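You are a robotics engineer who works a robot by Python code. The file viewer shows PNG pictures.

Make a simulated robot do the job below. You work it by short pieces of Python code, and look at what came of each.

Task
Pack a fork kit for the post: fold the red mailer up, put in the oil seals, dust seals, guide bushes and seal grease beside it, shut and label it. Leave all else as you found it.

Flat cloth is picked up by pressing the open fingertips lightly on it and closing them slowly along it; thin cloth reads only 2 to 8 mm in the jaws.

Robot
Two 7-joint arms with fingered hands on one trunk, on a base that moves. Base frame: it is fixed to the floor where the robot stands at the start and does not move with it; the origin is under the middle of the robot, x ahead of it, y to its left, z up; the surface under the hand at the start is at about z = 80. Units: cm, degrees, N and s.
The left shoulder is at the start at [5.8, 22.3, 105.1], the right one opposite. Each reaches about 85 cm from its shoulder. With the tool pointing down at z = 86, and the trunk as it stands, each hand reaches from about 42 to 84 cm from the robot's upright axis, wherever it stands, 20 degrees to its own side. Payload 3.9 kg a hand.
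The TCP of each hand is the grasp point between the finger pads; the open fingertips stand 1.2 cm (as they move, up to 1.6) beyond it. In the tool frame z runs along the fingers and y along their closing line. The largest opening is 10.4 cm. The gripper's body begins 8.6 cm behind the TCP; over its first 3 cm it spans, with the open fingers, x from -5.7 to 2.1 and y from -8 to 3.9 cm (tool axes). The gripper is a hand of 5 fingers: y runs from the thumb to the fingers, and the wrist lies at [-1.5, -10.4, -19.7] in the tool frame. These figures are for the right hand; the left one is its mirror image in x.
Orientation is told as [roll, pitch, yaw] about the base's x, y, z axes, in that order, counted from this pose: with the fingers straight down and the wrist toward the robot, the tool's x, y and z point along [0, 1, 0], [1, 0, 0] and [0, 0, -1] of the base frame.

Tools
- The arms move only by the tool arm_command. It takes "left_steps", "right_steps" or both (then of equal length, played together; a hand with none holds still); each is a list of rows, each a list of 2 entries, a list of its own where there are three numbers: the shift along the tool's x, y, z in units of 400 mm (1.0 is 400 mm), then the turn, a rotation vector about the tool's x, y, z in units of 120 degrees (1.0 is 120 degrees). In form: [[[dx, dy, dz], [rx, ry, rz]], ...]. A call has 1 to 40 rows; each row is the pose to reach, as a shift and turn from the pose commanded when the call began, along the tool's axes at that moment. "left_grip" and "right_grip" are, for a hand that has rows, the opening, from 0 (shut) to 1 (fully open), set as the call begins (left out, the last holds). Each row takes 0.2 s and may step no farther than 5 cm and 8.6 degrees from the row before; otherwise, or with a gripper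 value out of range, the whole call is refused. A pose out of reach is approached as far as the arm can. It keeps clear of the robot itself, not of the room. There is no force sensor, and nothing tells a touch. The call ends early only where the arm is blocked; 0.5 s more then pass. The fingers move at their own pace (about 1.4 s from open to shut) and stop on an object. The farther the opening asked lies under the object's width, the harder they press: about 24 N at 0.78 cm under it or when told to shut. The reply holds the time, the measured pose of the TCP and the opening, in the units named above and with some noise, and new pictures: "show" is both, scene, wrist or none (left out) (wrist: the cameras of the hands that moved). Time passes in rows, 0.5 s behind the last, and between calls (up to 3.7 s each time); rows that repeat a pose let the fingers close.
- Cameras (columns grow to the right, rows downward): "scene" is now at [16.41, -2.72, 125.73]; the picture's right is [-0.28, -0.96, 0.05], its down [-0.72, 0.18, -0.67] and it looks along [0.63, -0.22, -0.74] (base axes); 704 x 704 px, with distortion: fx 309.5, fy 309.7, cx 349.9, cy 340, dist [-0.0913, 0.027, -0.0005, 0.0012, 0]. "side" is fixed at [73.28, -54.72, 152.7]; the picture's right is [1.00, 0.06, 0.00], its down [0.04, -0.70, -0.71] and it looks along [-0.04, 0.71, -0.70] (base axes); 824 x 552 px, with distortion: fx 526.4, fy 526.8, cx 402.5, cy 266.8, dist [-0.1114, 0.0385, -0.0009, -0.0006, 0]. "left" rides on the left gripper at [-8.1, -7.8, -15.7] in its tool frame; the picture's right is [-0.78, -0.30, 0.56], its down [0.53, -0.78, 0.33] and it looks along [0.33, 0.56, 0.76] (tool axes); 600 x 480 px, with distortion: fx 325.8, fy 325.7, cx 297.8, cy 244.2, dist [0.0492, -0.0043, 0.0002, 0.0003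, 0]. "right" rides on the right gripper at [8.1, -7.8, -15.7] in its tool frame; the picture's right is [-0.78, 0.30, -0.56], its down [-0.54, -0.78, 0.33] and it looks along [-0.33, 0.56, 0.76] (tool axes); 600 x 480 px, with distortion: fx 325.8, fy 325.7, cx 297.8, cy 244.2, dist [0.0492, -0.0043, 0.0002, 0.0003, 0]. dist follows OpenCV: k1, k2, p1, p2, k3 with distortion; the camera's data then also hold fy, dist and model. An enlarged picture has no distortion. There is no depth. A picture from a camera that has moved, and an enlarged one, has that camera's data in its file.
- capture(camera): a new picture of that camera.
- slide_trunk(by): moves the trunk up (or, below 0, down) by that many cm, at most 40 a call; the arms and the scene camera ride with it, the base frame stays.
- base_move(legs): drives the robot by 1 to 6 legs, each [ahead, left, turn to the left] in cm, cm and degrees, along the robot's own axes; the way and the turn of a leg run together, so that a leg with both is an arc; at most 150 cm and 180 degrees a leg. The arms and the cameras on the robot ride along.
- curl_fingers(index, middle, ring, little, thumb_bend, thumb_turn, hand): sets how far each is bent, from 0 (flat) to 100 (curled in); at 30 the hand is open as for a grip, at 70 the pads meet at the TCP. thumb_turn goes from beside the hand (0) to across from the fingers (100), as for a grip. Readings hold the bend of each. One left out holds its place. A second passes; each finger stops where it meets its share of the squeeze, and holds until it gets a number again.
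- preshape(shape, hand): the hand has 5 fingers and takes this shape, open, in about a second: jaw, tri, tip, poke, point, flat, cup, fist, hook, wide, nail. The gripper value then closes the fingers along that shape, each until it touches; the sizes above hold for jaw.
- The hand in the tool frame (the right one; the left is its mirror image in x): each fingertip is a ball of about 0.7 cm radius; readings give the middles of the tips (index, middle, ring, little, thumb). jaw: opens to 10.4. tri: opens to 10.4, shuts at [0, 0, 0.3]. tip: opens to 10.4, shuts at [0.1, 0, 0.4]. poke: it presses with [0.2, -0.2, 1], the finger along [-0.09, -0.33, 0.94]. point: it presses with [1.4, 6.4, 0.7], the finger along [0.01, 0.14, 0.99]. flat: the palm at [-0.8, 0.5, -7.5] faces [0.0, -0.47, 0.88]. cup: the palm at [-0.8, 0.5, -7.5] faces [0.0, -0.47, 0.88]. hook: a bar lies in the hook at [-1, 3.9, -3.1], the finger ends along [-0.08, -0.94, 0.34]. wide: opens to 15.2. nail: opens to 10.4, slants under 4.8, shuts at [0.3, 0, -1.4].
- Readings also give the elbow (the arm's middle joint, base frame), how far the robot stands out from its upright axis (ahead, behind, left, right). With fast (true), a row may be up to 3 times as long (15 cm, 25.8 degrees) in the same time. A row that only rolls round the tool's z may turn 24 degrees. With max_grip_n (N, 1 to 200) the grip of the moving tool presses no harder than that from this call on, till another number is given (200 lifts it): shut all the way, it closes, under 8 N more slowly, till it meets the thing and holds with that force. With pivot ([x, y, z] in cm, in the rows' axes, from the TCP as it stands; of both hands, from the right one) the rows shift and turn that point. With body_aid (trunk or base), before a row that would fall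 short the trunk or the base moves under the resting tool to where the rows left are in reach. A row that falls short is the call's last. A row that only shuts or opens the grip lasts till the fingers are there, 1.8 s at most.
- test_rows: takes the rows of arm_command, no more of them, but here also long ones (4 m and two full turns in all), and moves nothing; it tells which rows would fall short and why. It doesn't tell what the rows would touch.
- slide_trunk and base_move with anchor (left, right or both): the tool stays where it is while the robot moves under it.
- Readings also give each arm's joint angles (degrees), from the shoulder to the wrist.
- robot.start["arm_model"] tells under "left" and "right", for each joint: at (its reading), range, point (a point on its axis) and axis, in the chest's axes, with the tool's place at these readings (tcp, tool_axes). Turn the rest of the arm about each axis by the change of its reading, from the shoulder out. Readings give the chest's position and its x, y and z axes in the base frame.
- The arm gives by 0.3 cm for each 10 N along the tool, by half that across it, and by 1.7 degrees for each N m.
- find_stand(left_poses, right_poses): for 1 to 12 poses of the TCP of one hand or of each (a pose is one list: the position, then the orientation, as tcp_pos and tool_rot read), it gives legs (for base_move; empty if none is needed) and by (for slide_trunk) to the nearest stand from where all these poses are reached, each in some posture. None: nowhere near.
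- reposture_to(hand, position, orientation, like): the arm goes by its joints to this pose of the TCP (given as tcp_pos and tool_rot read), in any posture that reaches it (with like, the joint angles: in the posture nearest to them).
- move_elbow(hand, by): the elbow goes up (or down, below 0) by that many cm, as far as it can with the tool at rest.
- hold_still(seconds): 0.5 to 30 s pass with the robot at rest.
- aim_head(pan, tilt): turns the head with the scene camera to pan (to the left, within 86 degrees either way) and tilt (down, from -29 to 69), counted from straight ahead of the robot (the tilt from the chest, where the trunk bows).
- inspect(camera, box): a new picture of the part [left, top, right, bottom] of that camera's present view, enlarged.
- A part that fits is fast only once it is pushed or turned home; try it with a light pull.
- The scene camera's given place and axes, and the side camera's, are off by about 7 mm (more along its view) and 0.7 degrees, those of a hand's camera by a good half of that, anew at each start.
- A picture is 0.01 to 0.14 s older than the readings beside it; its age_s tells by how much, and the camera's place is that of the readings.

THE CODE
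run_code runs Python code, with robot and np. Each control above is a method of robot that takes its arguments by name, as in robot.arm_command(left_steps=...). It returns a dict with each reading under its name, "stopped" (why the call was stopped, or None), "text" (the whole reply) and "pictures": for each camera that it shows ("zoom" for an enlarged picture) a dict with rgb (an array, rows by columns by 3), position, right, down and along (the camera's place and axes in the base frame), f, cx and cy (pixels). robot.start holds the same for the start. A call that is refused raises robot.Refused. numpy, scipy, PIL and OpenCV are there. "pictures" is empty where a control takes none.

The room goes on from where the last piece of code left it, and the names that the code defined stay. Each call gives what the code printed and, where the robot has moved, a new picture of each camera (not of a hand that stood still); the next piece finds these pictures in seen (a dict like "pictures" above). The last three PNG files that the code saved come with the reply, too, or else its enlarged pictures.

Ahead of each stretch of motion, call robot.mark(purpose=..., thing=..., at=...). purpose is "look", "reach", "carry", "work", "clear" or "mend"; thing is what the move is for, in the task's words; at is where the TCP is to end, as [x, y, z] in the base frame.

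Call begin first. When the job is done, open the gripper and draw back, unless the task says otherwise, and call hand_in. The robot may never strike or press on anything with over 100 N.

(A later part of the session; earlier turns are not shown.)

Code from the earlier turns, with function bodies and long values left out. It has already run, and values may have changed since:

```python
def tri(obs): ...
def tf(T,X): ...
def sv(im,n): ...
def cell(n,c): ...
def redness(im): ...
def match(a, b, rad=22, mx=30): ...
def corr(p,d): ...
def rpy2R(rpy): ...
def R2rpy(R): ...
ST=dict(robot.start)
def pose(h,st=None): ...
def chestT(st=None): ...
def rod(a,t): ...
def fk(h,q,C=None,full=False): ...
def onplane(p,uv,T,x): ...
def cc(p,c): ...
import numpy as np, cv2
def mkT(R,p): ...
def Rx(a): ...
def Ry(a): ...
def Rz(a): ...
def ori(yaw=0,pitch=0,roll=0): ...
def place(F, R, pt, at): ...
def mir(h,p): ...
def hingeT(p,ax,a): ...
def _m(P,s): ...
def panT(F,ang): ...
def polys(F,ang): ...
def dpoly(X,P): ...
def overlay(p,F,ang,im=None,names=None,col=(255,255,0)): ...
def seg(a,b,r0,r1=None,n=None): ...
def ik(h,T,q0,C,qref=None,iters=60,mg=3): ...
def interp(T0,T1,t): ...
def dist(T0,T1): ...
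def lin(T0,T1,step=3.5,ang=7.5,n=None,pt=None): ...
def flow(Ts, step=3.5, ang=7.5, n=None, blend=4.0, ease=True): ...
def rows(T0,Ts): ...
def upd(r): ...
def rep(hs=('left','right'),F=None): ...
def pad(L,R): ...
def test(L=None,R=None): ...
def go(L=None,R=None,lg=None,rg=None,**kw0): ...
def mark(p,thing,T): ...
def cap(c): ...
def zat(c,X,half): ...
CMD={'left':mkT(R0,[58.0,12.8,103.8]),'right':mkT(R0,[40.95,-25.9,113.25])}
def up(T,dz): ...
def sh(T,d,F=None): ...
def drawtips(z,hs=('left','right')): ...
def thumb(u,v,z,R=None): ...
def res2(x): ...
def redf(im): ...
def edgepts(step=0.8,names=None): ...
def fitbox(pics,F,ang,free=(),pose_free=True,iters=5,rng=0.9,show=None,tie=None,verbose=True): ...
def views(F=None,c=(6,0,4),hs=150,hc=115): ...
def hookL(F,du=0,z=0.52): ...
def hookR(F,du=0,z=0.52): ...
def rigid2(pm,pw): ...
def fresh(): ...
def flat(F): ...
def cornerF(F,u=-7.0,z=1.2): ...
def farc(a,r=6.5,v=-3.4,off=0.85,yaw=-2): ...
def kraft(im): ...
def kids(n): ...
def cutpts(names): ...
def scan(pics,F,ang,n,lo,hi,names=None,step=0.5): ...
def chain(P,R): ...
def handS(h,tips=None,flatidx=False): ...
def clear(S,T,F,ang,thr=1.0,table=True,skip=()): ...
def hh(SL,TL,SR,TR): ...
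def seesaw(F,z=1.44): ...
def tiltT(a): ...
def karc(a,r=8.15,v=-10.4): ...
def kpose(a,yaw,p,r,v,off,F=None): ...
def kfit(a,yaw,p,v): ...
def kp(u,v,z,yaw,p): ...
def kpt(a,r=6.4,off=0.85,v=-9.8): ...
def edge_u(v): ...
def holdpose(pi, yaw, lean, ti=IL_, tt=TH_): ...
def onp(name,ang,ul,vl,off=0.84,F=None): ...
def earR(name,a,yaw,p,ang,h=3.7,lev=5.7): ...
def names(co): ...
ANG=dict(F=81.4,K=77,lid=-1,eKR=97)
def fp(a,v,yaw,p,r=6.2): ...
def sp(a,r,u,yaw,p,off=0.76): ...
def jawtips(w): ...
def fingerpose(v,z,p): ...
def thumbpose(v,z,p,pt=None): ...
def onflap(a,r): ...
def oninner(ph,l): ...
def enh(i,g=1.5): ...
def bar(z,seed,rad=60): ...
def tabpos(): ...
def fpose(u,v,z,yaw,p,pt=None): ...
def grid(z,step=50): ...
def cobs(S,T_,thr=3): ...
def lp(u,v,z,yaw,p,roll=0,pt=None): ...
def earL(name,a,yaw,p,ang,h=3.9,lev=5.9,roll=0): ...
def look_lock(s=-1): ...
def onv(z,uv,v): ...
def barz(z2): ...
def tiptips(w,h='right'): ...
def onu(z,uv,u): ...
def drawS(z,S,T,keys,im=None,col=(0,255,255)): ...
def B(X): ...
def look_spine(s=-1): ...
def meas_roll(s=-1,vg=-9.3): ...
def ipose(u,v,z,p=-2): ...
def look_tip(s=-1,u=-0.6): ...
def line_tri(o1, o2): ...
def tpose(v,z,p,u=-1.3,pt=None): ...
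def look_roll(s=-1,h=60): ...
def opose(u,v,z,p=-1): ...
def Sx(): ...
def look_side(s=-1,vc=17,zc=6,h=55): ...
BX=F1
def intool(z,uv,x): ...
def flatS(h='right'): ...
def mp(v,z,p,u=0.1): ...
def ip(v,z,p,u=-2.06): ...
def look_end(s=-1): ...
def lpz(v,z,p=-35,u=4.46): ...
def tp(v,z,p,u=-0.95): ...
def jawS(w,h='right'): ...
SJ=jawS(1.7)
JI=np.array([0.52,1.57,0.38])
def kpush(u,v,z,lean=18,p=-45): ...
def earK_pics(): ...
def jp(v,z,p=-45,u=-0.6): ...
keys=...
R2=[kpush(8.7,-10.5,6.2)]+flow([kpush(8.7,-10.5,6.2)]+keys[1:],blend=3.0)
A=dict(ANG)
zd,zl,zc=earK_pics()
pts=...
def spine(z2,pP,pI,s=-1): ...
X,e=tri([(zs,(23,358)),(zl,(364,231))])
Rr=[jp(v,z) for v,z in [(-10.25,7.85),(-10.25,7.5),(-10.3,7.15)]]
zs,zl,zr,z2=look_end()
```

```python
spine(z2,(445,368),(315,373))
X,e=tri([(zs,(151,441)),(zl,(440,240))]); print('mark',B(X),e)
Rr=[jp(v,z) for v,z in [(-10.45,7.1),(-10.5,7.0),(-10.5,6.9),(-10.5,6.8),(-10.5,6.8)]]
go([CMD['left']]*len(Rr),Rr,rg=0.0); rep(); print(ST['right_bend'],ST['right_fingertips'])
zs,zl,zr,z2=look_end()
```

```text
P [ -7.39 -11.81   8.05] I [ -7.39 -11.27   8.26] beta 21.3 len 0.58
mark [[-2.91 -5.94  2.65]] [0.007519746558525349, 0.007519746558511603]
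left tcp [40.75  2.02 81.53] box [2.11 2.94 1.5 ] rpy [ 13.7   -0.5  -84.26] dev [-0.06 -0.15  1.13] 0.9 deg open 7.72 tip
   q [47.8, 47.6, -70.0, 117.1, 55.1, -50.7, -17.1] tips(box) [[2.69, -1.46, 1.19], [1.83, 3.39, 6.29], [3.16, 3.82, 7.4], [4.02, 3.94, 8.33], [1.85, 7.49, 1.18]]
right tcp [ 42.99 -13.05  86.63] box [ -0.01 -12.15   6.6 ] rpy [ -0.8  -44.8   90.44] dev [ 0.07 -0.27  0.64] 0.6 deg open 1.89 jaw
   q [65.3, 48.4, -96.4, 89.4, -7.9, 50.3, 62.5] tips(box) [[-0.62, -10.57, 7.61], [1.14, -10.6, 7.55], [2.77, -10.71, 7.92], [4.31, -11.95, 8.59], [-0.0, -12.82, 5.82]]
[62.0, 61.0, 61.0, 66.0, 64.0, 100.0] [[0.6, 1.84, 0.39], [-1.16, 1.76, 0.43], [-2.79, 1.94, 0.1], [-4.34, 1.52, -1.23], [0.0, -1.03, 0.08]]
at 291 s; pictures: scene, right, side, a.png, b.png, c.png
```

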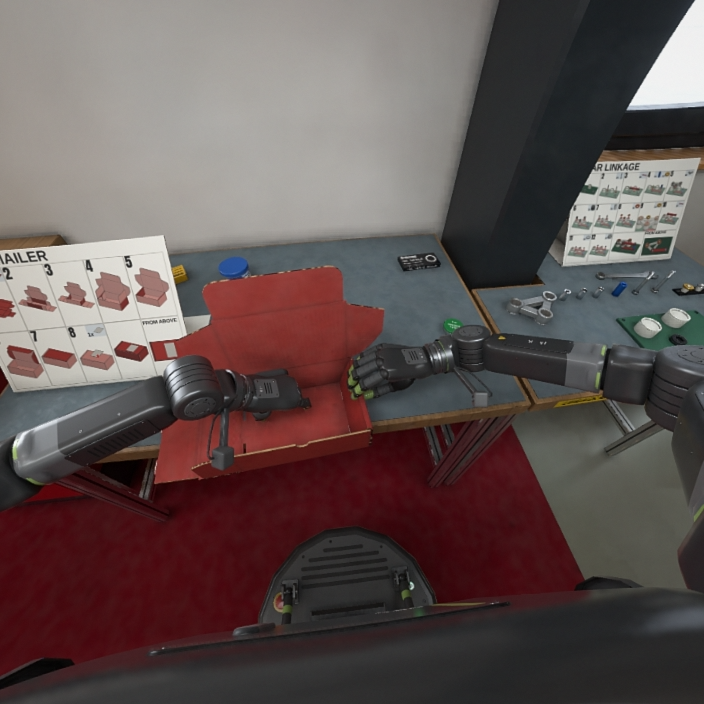

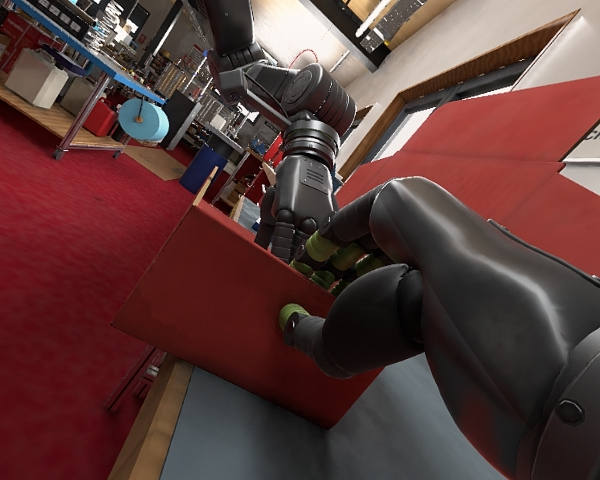

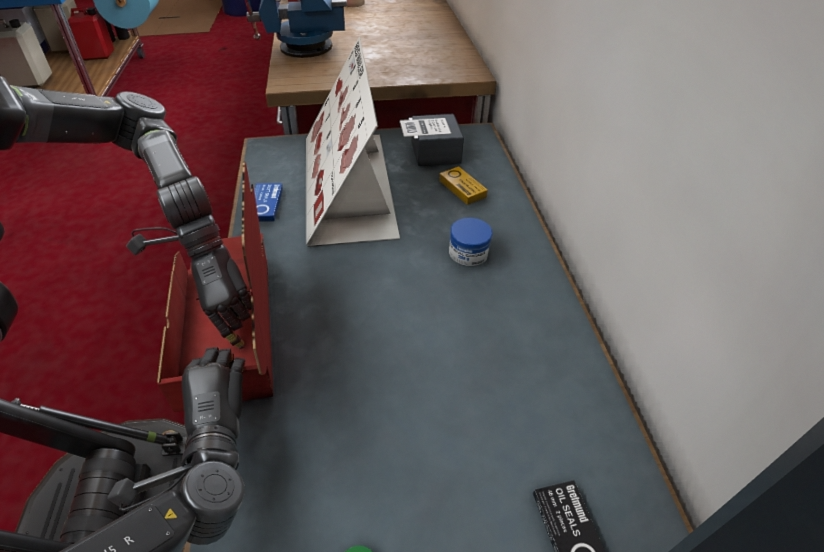

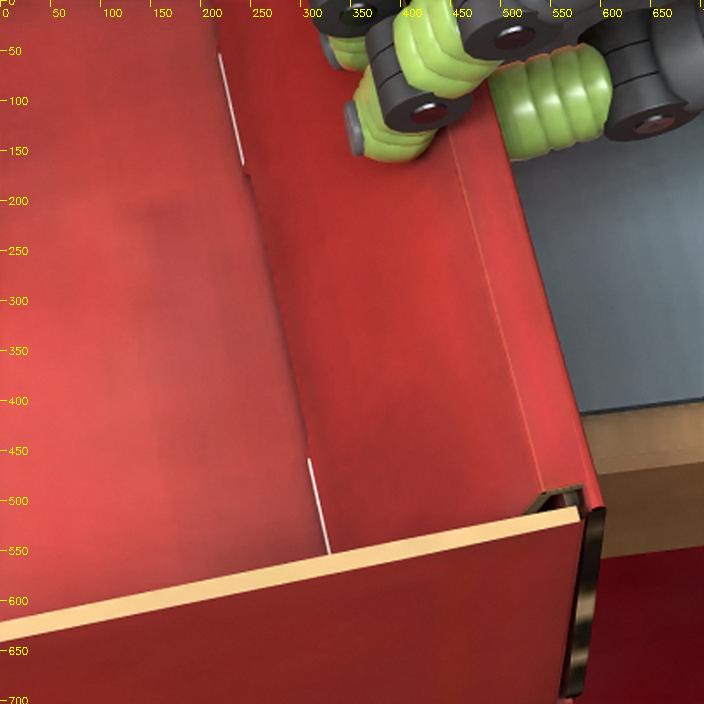

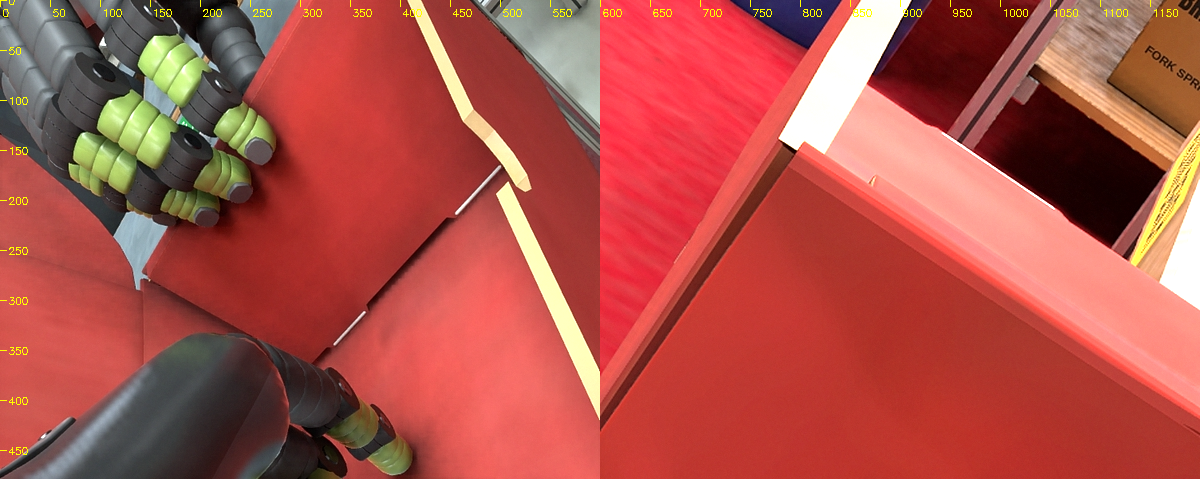

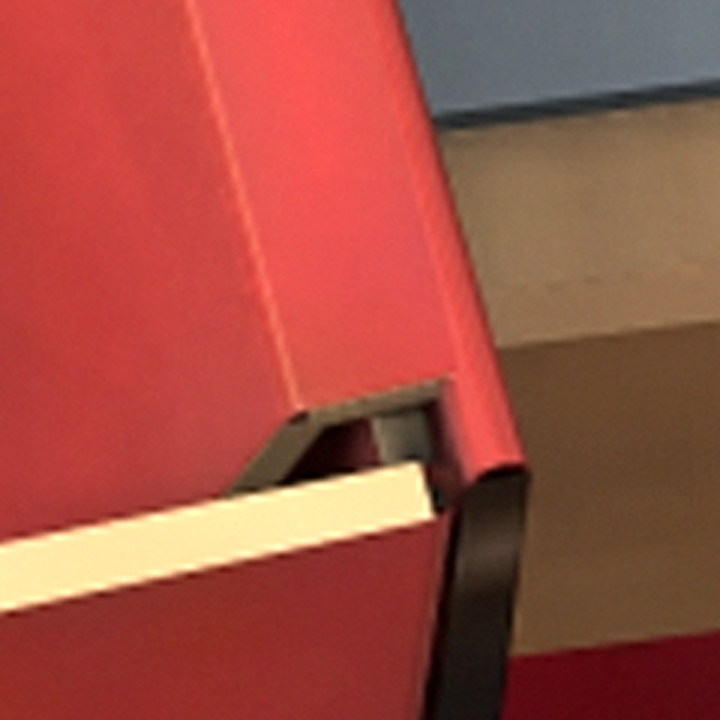

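```python
spine(z2,(448,378),(303,408))
X,e=tri([(zs,(310,460)),(zl,(457,214))]); print('mark',B(X),e)
za=zat('left',tf(BX,np.array([[3.8,-8.8,0.5]]))[0],32); zb=zat('left',tf(BX,np.array([[-3.5,-8.8,0.5]]))[0],32)
sv(np.concatenate([enh(za['rgb'],1.8),enh(zb['rgb'],1.8)],1),'a')
zk=zat('left',tf(BX,np.array([[7.3,-11.4,7.7]]))[0],22); sv(enh(zk['rgb'],2.0),'b')
```

```text
P [ -7.39 -11.79   7.97] I [ -7.39 -11.2    7.98] beta 0.4 len 0.6
mark [[-2.95 -8.56  0.83]] [0.014236670753930782, 0.014236670753931351]
at 291 s; pictures: a.png, b.png
```

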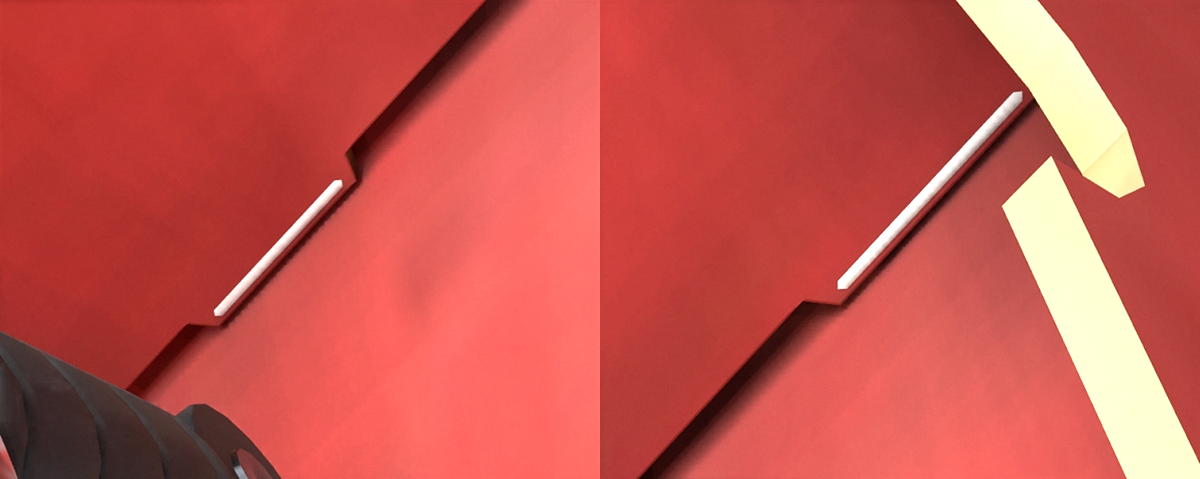

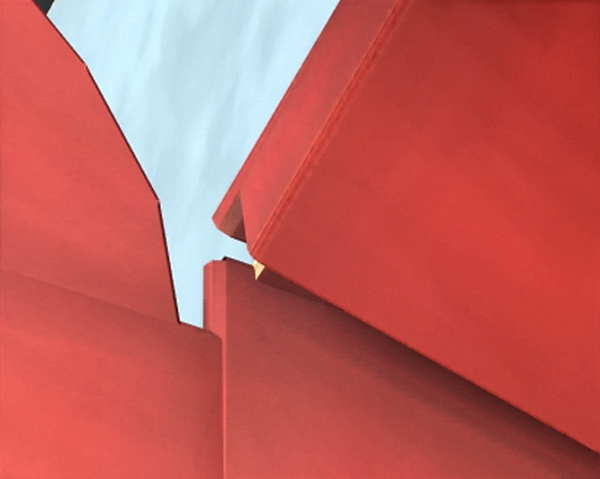

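```python
Rr=[jp(v,z) for v,z in [(-10.55,6.6),(-10.6,6.45),(-10.6,6.3)]]
go([CMD['left']]*len(Rr),Rr); rep(); print(ST['right_bend'],ST['right_fingertips'])
zs,zl,zr,z2=look_end()
```

```text
left tcp [40.74  2.03 81.53] box [2.11 2.95 1.5 ] rpy [ 13.8   -0.3  -84.26] dev [-0.07 -0.14  1.13] 0.9 deg open 7.59 tip
   q [47.8, 47.5, -70.0, 117.0, 55.0, -50.8, -17.1] tips(box) [[2.68, -1.45, 1.18], [1.82, 3.39, 6.29], [3.15, 3.81, 7.4], [4.0, 3.93, 8.34], [1.84, 7.51, 1.19]]
right tcp [ 43.   -13.16  86.31] box [ -0.03 -12.26   6.28] rpy [ -1.4  -45.1   90.94] dev [ 0.05 -0.28  0.82] 1.0 deg open 1.84 jaw
   q [64.8, 48.2, -96.1, 88.8, -7.9, 50.8, 61.8] tips(box) [[-0.65, -10.68, 7.3], [1.11, -10.71, 7.24], [2.8, -10.79, 7.62], [4.24, -11.98, 8.35], [-0.07, -12.79, 5.7]]
[62.0, 61.0, 60.0, 65.0, 64.0, 100.0] [[0.6, 1.84, 0.39], [-1.16, 1.76, 0.43], [-2.85, 1.95, 0.13], [-4.31, 1.61, -1.21], [0.05, -0.79, 0.03]]
at 292 s; pictures: scene, side, a.png, b.png, c.png
```

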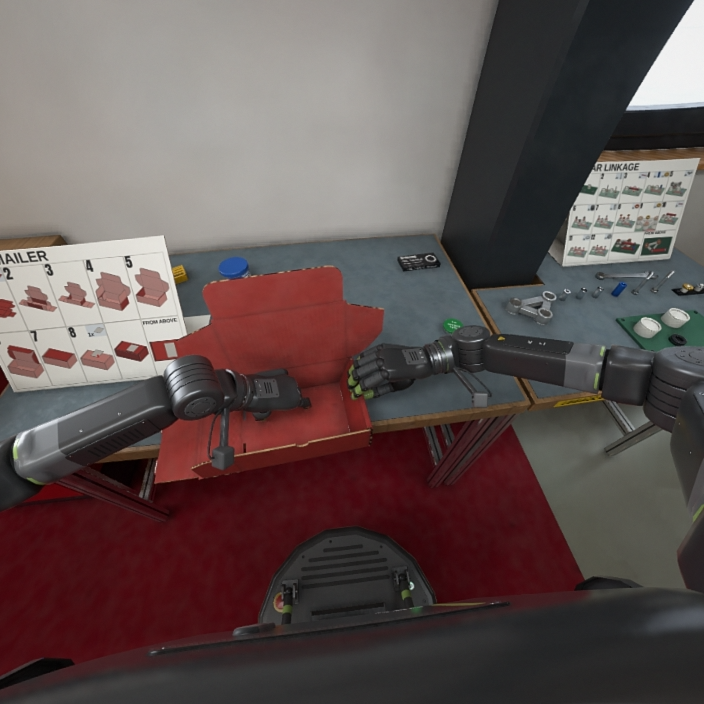

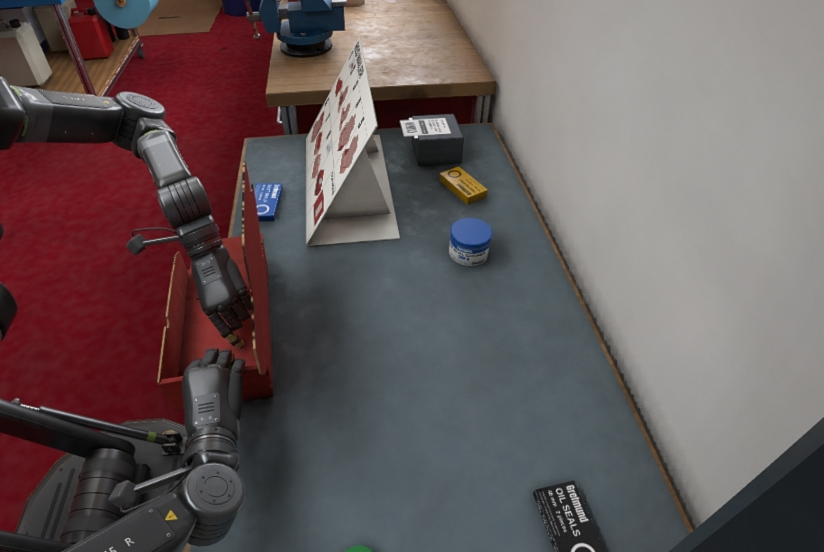

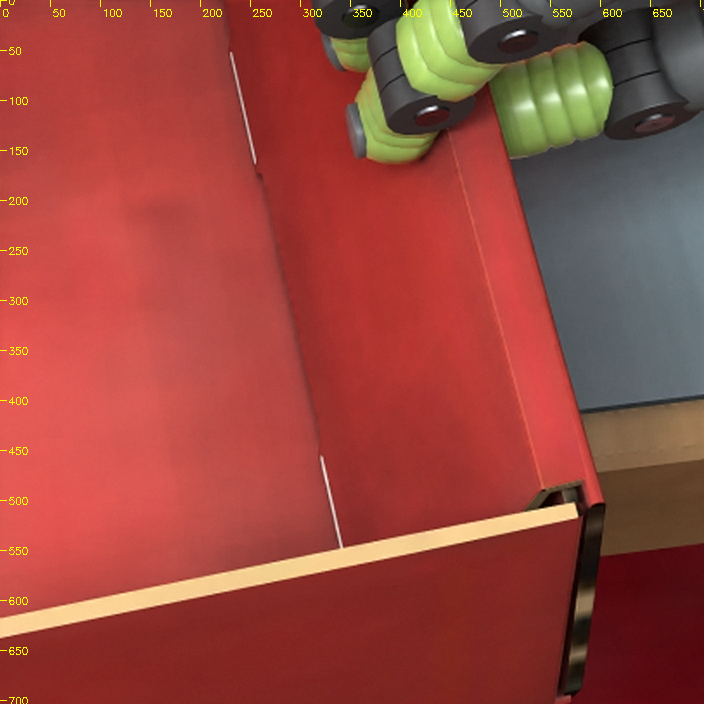

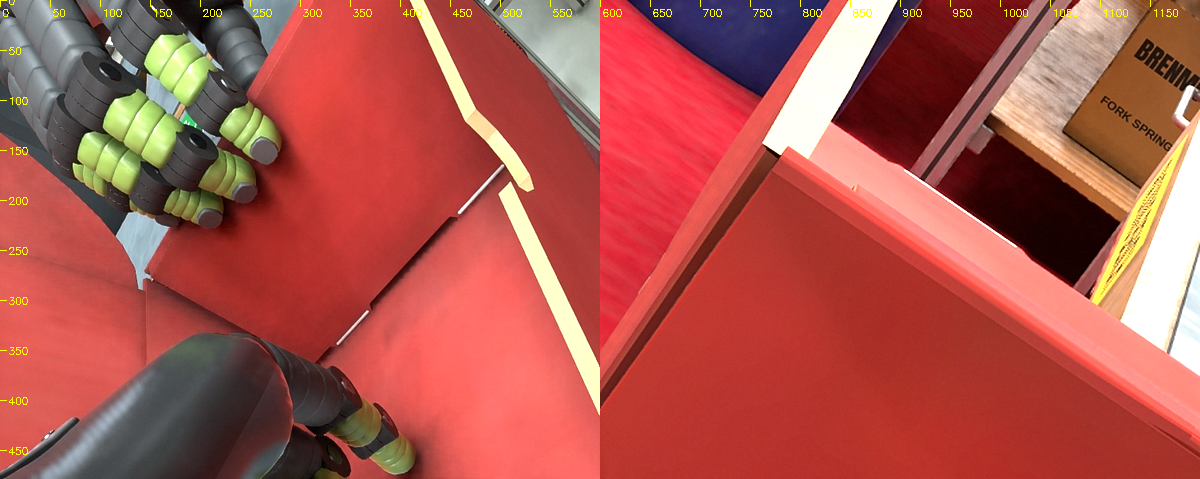

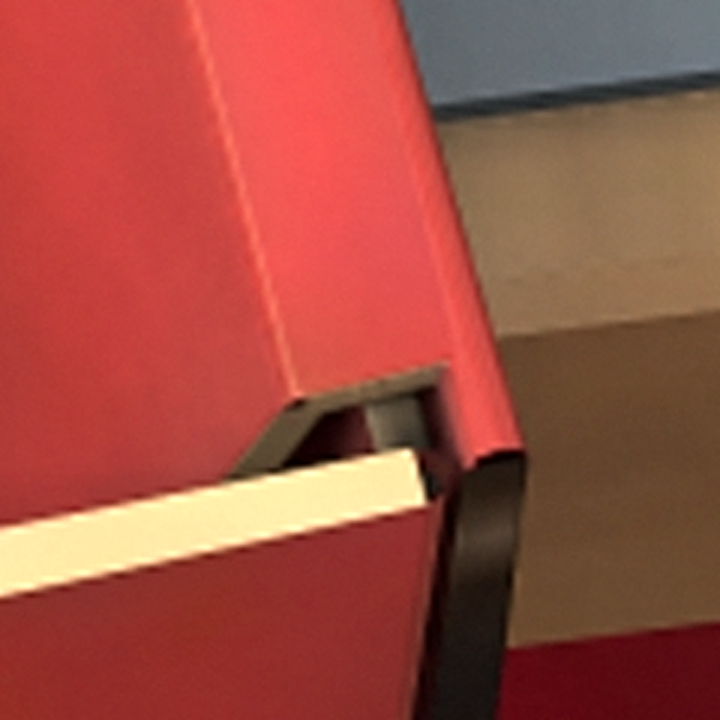

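```python
import inspect as _i
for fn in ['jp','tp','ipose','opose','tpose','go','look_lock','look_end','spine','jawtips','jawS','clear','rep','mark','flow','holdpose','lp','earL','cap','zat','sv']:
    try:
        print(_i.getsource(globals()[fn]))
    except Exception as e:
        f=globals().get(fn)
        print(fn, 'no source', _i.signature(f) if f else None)
print(ANG); print(JI)
rep()
```

```text
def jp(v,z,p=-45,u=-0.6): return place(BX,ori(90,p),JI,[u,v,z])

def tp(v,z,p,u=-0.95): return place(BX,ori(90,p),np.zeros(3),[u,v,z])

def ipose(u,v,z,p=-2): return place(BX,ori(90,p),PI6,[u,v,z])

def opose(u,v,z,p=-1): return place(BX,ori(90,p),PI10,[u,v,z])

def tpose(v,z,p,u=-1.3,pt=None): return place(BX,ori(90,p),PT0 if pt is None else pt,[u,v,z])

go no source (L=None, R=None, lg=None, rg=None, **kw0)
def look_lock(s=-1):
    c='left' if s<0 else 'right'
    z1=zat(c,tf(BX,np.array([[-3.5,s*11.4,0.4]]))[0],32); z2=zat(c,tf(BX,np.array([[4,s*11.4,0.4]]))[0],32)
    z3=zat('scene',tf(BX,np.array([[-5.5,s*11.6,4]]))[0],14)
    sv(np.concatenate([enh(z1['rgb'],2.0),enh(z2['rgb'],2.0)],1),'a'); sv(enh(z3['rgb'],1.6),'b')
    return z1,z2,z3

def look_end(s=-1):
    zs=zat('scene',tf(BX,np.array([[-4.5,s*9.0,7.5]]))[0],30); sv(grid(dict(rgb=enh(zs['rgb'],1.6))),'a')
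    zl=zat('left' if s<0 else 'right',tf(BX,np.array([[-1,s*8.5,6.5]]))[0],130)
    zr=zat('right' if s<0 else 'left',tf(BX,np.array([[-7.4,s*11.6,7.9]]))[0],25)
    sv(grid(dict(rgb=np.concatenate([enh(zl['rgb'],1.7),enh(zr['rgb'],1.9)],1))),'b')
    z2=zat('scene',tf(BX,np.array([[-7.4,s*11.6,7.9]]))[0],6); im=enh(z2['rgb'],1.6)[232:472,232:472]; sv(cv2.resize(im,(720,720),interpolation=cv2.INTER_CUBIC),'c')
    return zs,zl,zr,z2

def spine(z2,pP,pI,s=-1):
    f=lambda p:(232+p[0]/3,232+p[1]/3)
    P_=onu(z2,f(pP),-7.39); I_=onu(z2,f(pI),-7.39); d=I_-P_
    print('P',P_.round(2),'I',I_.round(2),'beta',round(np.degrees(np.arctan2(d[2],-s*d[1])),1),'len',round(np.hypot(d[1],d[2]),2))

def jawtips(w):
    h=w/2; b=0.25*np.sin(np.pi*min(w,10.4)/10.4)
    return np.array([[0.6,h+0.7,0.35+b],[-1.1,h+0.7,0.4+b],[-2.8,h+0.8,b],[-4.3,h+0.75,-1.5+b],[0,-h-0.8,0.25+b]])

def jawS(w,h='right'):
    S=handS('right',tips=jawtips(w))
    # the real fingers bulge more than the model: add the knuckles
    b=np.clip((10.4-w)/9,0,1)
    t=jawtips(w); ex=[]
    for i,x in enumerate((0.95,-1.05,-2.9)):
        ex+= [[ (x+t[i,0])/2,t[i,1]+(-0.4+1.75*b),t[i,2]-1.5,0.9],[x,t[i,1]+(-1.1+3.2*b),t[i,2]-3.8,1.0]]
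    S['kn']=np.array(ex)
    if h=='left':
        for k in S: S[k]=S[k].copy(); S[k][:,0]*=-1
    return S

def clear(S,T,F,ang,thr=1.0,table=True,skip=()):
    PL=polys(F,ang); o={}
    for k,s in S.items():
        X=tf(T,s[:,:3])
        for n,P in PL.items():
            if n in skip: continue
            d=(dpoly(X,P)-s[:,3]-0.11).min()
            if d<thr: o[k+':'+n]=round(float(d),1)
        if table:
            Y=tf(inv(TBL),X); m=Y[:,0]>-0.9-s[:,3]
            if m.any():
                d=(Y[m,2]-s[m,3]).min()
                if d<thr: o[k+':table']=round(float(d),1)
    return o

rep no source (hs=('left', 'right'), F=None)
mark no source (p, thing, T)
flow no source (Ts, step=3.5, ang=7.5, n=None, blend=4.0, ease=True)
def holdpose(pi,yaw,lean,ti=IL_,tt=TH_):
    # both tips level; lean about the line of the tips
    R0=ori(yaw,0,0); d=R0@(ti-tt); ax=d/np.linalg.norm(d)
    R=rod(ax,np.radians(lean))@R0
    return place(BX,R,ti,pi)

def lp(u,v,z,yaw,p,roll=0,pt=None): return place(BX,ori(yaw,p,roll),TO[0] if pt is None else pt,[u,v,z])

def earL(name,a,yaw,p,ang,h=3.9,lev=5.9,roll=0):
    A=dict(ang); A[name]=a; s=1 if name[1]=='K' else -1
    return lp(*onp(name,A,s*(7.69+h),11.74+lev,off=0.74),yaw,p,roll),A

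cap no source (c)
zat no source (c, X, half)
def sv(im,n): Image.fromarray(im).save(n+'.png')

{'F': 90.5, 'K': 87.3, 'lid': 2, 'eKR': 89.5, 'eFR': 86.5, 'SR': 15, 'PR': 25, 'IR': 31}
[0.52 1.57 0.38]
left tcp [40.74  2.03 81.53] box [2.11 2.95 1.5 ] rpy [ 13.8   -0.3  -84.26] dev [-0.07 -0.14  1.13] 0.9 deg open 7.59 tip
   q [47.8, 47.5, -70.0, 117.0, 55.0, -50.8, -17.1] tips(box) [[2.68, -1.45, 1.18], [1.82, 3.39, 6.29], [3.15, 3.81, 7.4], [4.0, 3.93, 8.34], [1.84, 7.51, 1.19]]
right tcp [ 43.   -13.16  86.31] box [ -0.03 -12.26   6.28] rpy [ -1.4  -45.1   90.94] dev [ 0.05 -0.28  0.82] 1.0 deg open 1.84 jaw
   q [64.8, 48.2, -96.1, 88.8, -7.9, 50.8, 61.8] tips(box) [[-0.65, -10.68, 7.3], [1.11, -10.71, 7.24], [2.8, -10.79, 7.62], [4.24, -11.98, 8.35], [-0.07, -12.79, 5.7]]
at 292 s; pictures: none, as the robot has not moved
```

```python
ps={c:cap(c) for c in ['scene','side','left','right']}
sv(ps['scene']['rgb'],'a')
sv(np.concatenate([enh(ps['left']['rgb'],1.3),enh(ps['right']['rgb'],1.3)],1),'b')
sv(ps['side']['rgb'],'c')
```

```text
at 292 s; pictures: a.png, b.png, c.png
```

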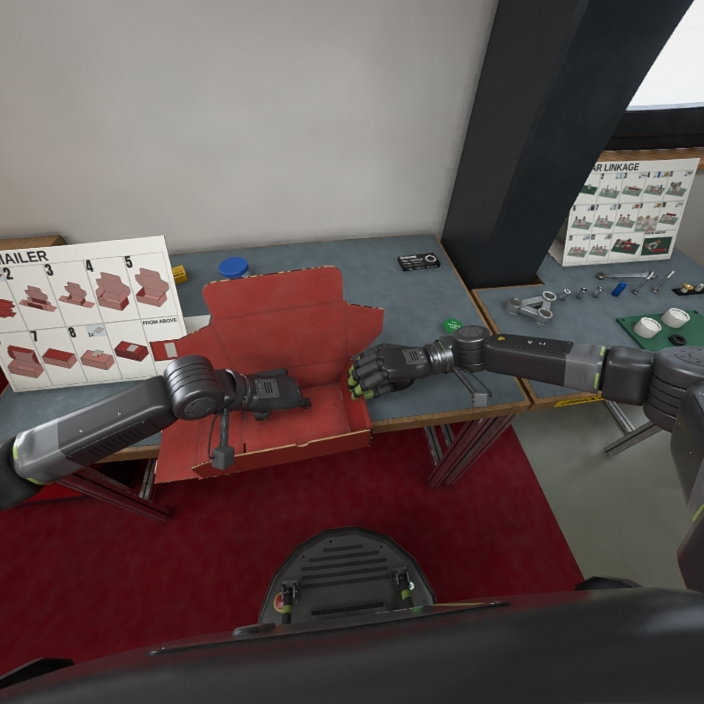

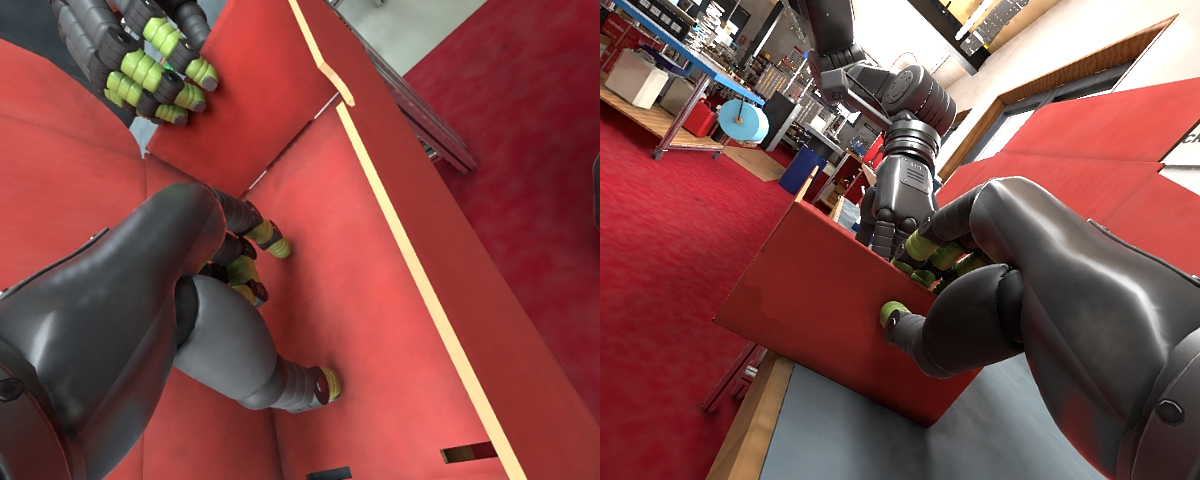

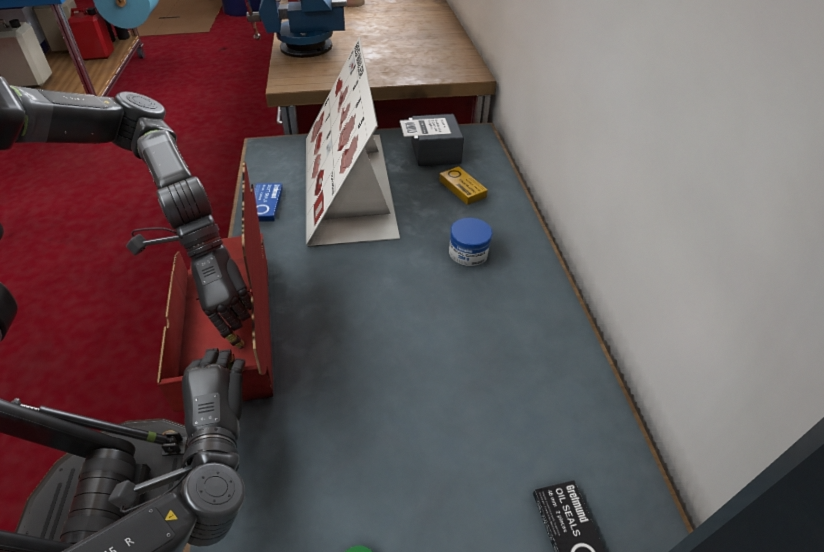

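```python
zs,zl,zr,z2=look_end(-1)
```

```text
at 292 s; pictures: a.png, b.png, c.png
```

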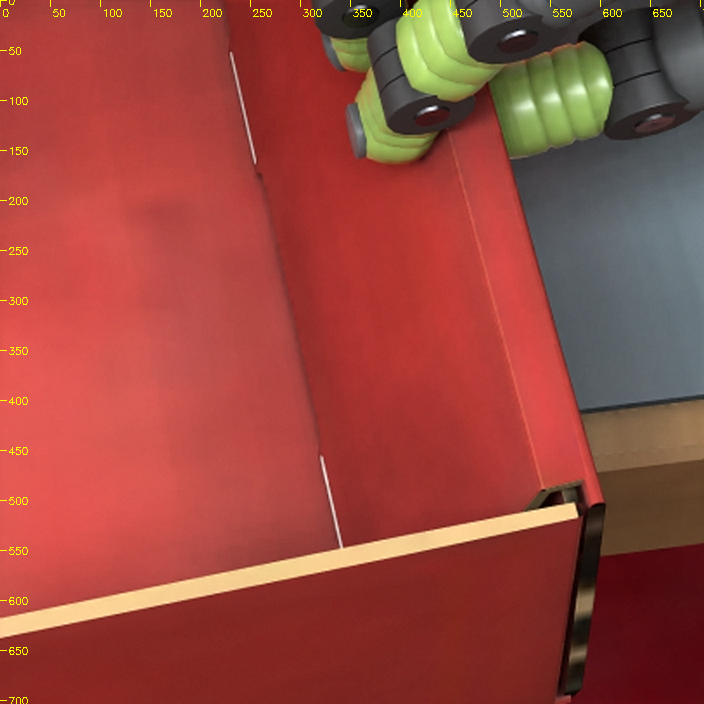

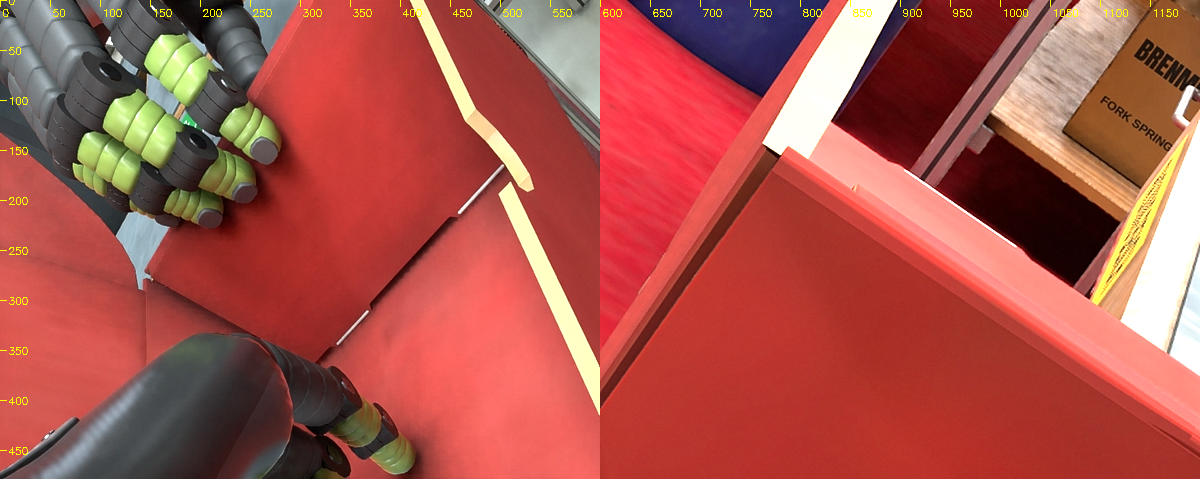

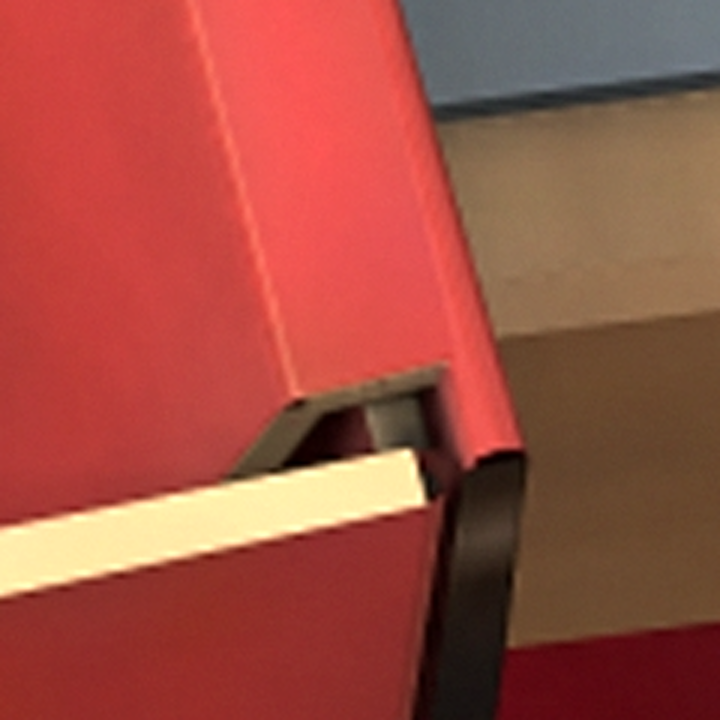

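```python
A1=dict(ANG); A1.update(SR=90,PR=92,IR=70)
def thp(w,zi,p,vt=-12.75,u=-0.6):
    t=jawtips(w); R=ori(90,p); d=R@(t[0]-t[4])
    return place(BX,R,t[0],[u,vt+d[1],zi])
w=2.4
keys=[thp(w,6.5,-39),thp(w,5.0,-28),thp(w,3.5,-17),thp(w,2.2,-7)]
S=jawS(w)
for T in keys:
    print(B(tf(T,jawtips(w))).round(2).tolist(), B(T[:3,3][None]).round(2), clear(S,T,BX,A1,0.5))
rows=flow([CMD['right']]+keys,step=1.2,ang=5)
print(len(rows))
print(test([CMD['left']]*len(rows),rows))
```

```text
[[-0.6, -9.66, 6.5], [1.1, -9.62, 6.46], [2.8, -9.8, 6.83], [4.3, -10.78, 7.97], [0.0, -12.75, 4.12]] [[  0.   -11.46   5.71]] {'f0:SR': 0.3, 'f0:PR': -0.1, 'f0:IR': -0.1, 'f1:IR': 0.4, 'f2:IR': 0.4, 'f3:eKR': 0.3, 'f3:SR': 0.4, 'f3:PR': -0.2, 'f3:IR': -0.2, 'thumb:eFR': -0.3, 'thumb:eKR': 0.1, 'thumb:SR': -0.3}
[[-0.6, -9.26, 5.0], [1.1, -9.24, 4.96], [2.8, -9.34, 5.36], [4.3, -10.08, 6.66], [0.0, -12.75, 3.26]] [[  0.   -11.18   4.56]] {'f0:PR': 0.1, 'f0:IR': 0.1, 'f1:IR': 0.3, 'f2:IR': 0.4, 'f3:IR': 0.1, 'thumb:eFR': -0.3, 'thumb:eKR': 0.1, 'thumb:SR': -0.3}
[[-0.6, -8.99, 3.5], [1.1, -8.98, 3.45], [2.8, -9.0, 3.86], [4.3, -9.48, 5.28], [0.0, -12.75, 2.46]] [[  0.   -10.96   3.44]] {'f0:IR': 0.1, 'f1:IR': 0.1, 'f2:IR': 0.2, 'f3:IR': 0.2, 'thumb:eFR': -0.3, 'thumb:eKR': 0.1, 'thumb:SR': -0.3}
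[[-0.6, -8.87, 2.2], [1.1, -8.86, 2.15], [2.8, -8.81, 2.56], [4.3, -9.04, 4.04], [0.0, -12.75, 1.82]] [[  0.   -10.82   2.48]] {'f0:IR': -0.2, 'f1:IR': -0.2, 'f2:IR': 0.0, 'f3:IR': 0.2, 'thumb:eFR': -0.3, 'thumb:eKR': 0.1, 'thumb:SR': -0.3}
9
Traceback (most recent call last):
  File "code190", line 12, in <module>
    print(test([CMD['left']]*len(rows),rows))
          ~~~~^^^^^^^^^^^^^^^^^^^^^^^^^^^^^^
TypeError: 'list' object is not callable
at 292 s; pictures: none, as the robot has not moved
```

```python
import dis
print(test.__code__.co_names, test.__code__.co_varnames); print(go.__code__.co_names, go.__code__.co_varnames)
dis.dis(test)
```

```text
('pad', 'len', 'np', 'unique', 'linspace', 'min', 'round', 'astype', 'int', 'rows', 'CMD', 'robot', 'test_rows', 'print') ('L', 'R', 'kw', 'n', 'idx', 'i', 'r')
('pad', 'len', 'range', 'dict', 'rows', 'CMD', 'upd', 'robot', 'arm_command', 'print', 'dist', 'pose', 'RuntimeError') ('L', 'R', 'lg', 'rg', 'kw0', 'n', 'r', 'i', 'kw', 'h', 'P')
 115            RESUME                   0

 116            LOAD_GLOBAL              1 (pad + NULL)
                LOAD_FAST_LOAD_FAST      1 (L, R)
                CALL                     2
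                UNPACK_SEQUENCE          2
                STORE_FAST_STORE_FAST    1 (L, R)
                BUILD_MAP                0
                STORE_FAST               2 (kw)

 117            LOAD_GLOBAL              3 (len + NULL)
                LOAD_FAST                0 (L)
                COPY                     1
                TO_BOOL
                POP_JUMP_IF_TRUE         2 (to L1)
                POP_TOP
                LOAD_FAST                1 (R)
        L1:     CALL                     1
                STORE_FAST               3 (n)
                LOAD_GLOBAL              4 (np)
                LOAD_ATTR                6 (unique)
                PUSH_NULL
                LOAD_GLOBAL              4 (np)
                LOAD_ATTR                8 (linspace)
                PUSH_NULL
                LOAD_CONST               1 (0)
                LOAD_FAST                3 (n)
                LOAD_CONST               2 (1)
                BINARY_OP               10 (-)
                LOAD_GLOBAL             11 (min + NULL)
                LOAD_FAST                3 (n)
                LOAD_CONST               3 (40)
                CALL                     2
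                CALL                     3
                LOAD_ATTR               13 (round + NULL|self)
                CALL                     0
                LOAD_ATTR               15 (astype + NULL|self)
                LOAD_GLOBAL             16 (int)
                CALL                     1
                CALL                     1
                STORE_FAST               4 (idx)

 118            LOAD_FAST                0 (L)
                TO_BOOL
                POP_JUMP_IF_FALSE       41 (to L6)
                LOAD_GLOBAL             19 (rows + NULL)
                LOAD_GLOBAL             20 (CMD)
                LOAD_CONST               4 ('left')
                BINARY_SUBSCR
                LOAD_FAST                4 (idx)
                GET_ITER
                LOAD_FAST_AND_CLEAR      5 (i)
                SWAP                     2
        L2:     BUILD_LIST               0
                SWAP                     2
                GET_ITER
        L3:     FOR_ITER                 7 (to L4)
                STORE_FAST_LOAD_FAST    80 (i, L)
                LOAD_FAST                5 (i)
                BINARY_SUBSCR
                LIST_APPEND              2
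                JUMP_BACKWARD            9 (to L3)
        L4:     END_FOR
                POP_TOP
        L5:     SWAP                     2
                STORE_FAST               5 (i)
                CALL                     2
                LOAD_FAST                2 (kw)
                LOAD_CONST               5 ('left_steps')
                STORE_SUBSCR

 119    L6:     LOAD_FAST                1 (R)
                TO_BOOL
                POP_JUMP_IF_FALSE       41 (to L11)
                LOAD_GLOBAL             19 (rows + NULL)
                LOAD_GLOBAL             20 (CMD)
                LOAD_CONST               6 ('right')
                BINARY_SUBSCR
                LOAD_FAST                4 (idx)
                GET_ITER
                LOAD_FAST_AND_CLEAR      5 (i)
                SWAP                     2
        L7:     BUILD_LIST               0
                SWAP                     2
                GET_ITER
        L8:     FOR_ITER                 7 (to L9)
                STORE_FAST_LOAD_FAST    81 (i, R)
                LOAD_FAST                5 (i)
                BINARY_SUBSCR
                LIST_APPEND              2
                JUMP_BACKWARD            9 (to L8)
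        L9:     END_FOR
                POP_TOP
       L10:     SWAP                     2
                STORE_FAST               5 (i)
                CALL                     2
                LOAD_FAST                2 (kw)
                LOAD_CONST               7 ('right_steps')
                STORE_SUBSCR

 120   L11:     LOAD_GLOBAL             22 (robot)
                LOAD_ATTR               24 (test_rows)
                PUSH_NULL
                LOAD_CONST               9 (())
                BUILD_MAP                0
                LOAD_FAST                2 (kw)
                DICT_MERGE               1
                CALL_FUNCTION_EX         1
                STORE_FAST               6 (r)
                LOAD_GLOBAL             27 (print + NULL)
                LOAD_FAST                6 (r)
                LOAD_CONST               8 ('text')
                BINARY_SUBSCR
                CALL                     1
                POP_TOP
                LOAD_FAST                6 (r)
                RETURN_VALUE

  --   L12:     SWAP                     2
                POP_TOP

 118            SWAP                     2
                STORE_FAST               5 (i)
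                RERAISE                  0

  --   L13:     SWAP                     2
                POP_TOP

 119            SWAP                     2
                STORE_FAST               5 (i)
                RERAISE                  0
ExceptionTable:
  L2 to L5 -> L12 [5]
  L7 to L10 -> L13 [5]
at 292 s; pictures: none, as the robot has not moved
```

```python
from scipy.spatial.transform import Rotation as _Rot
PTH=list(rows)
def rows(T0,Ts):
    o=[]
    for T in Ts:
        D=np.linalg.inv(T0)@T
        o.append([(D[:3,3]/40.0).tolist(),(np.degrees(_Rot.from_matrix(D[:3,:3]).as_rotvec())/120.0).tolist()])
    return o
ins=list(dis.get_instructions(go))
k=[i for i,x in enumerate(ins) if x.argval=='rows'][0]
print([ (x.opname,x.argval) for x in ins[k-3:k+14]])
print(np.round(np.array(rows(CMD['right'],PTH)).reshape(-1,6)*[40,40,40,120,120,120],2))
_=test([CMD['left']]*len(PTH),PTH)
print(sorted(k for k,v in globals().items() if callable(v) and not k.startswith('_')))
```

```text
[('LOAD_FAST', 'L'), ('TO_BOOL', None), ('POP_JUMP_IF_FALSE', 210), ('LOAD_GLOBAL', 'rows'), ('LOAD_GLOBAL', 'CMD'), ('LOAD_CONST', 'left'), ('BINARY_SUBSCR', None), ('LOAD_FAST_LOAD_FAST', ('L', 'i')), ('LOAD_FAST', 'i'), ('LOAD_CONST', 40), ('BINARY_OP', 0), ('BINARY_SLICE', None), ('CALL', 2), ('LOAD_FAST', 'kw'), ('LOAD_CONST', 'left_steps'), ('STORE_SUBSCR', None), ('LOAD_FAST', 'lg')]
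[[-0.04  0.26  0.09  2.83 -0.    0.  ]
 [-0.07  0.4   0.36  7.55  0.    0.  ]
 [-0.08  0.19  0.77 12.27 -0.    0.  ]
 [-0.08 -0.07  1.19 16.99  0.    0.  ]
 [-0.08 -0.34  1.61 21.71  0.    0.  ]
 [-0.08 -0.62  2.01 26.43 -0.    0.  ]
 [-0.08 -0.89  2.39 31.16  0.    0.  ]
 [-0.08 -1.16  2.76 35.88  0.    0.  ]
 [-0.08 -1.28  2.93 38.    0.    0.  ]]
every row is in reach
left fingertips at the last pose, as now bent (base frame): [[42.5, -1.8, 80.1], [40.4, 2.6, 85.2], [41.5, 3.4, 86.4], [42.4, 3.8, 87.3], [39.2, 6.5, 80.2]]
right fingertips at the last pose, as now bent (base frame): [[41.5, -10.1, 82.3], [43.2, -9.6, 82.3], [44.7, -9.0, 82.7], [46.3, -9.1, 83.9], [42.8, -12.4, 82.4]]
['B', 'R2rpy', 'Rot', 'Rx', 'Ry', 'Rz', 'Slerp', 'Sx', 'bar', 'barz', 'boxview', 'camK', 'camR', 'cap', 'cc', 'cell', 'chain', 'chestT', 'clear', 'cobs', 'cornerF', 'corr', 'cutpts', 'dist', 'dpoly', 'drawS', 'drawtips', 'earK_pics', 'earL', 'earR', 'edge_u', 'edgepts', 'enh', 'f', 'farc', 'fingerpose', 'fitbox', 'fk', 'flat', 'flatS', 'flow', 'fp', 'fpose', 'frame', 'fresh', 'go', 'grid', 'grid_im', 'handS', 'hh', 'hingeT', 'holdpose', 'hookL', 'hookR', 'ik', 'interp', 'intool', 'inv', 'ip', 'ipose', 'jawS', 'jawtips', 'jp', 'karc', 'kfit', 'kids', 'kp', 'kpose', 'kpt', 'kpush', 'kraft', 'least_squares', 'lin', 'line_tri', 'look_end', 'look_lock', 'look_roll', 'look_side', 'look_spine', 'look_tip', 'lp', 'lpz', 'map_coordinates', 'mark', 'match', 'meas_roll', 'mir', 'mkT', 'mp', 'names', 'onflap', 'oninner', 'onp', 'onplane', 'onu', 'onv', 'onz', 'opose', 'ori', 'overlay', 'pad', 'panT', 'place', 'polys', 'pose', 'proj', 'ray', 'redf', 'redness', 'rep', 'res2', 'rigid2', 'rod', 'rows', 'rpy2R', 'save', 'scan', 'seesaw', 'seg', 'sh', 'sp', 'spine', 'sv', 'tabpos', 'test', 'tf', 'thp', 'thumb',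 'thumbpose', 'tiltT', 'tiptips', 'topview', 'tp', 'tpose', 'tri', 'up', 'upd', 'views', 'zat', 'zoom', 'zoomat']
at 292 s; pictures: scene, side
```

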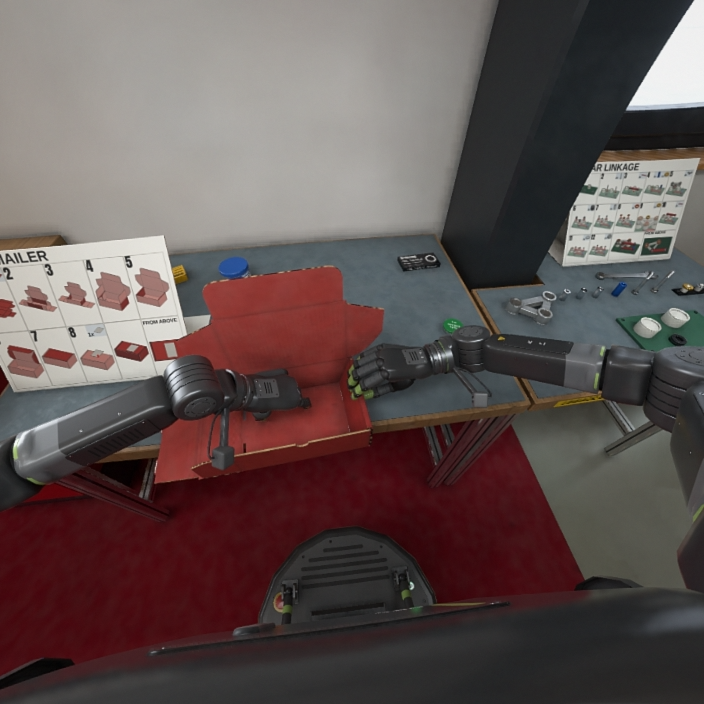

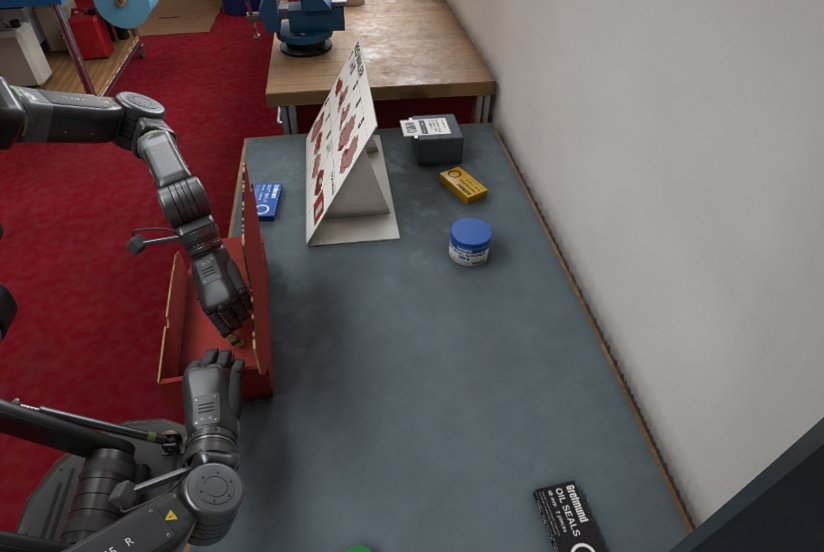

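```python
keys=[thp(w,6.5,-39,-12.95),thp(w,5.0,-28,-12.95),thp(w,3.5,-17,-12.95),thp(w,2.1,-6,-12.95)]
PTH=flow([CMD['right']]+keys,step=1.2,ang=5)
mark('work','right inner flap of the mailer',PTH[-1])
r=go([CMD['left']]*len(PTH),PTH,rg=0.235)
rep()
zs,zl,zr,z2=look_end(-1)
```

```text
left tcp [40.8   2.01 81.46] box [2.16 2.91 1.43] rpy [ 13.5    0.   -84.26] dev [-0.02 -0.18  1.06] 0.5 deg open 7.58 tip
   q [48.0, 47.4, -70.0, 117.3, 55.0, -51.3, -16.8] tips(box) [[2.72, -1.55, 1.03], [1.9, 3.33, 6.22], [3.23, 3.75, 7.33], [4.09, 3.86, 8.26], [1.89, 7.47, 1.15]]
right tcp [ 42.7  -11.81  82.45] box [  0.06 -10.88   2.42] rpy [-0.3  -5.8  90.04] dev [0.06 0.13 0.01] 0.4 deg open 2.49 jaw
   q [99.2, 31.9, -131.8, 101.4, -33.5, 22.4, 102.2] tips(box) [[-0.58, -8.94, 2.21], [1.22, -9.08, 2.18], [2.77, -9.28, 2.57], [4.25, -9.18, 3.91], [0.07, -12.91, 1.88]]
at 294 s; pictures: scene, right, side, a.png, b.png, c.png
```

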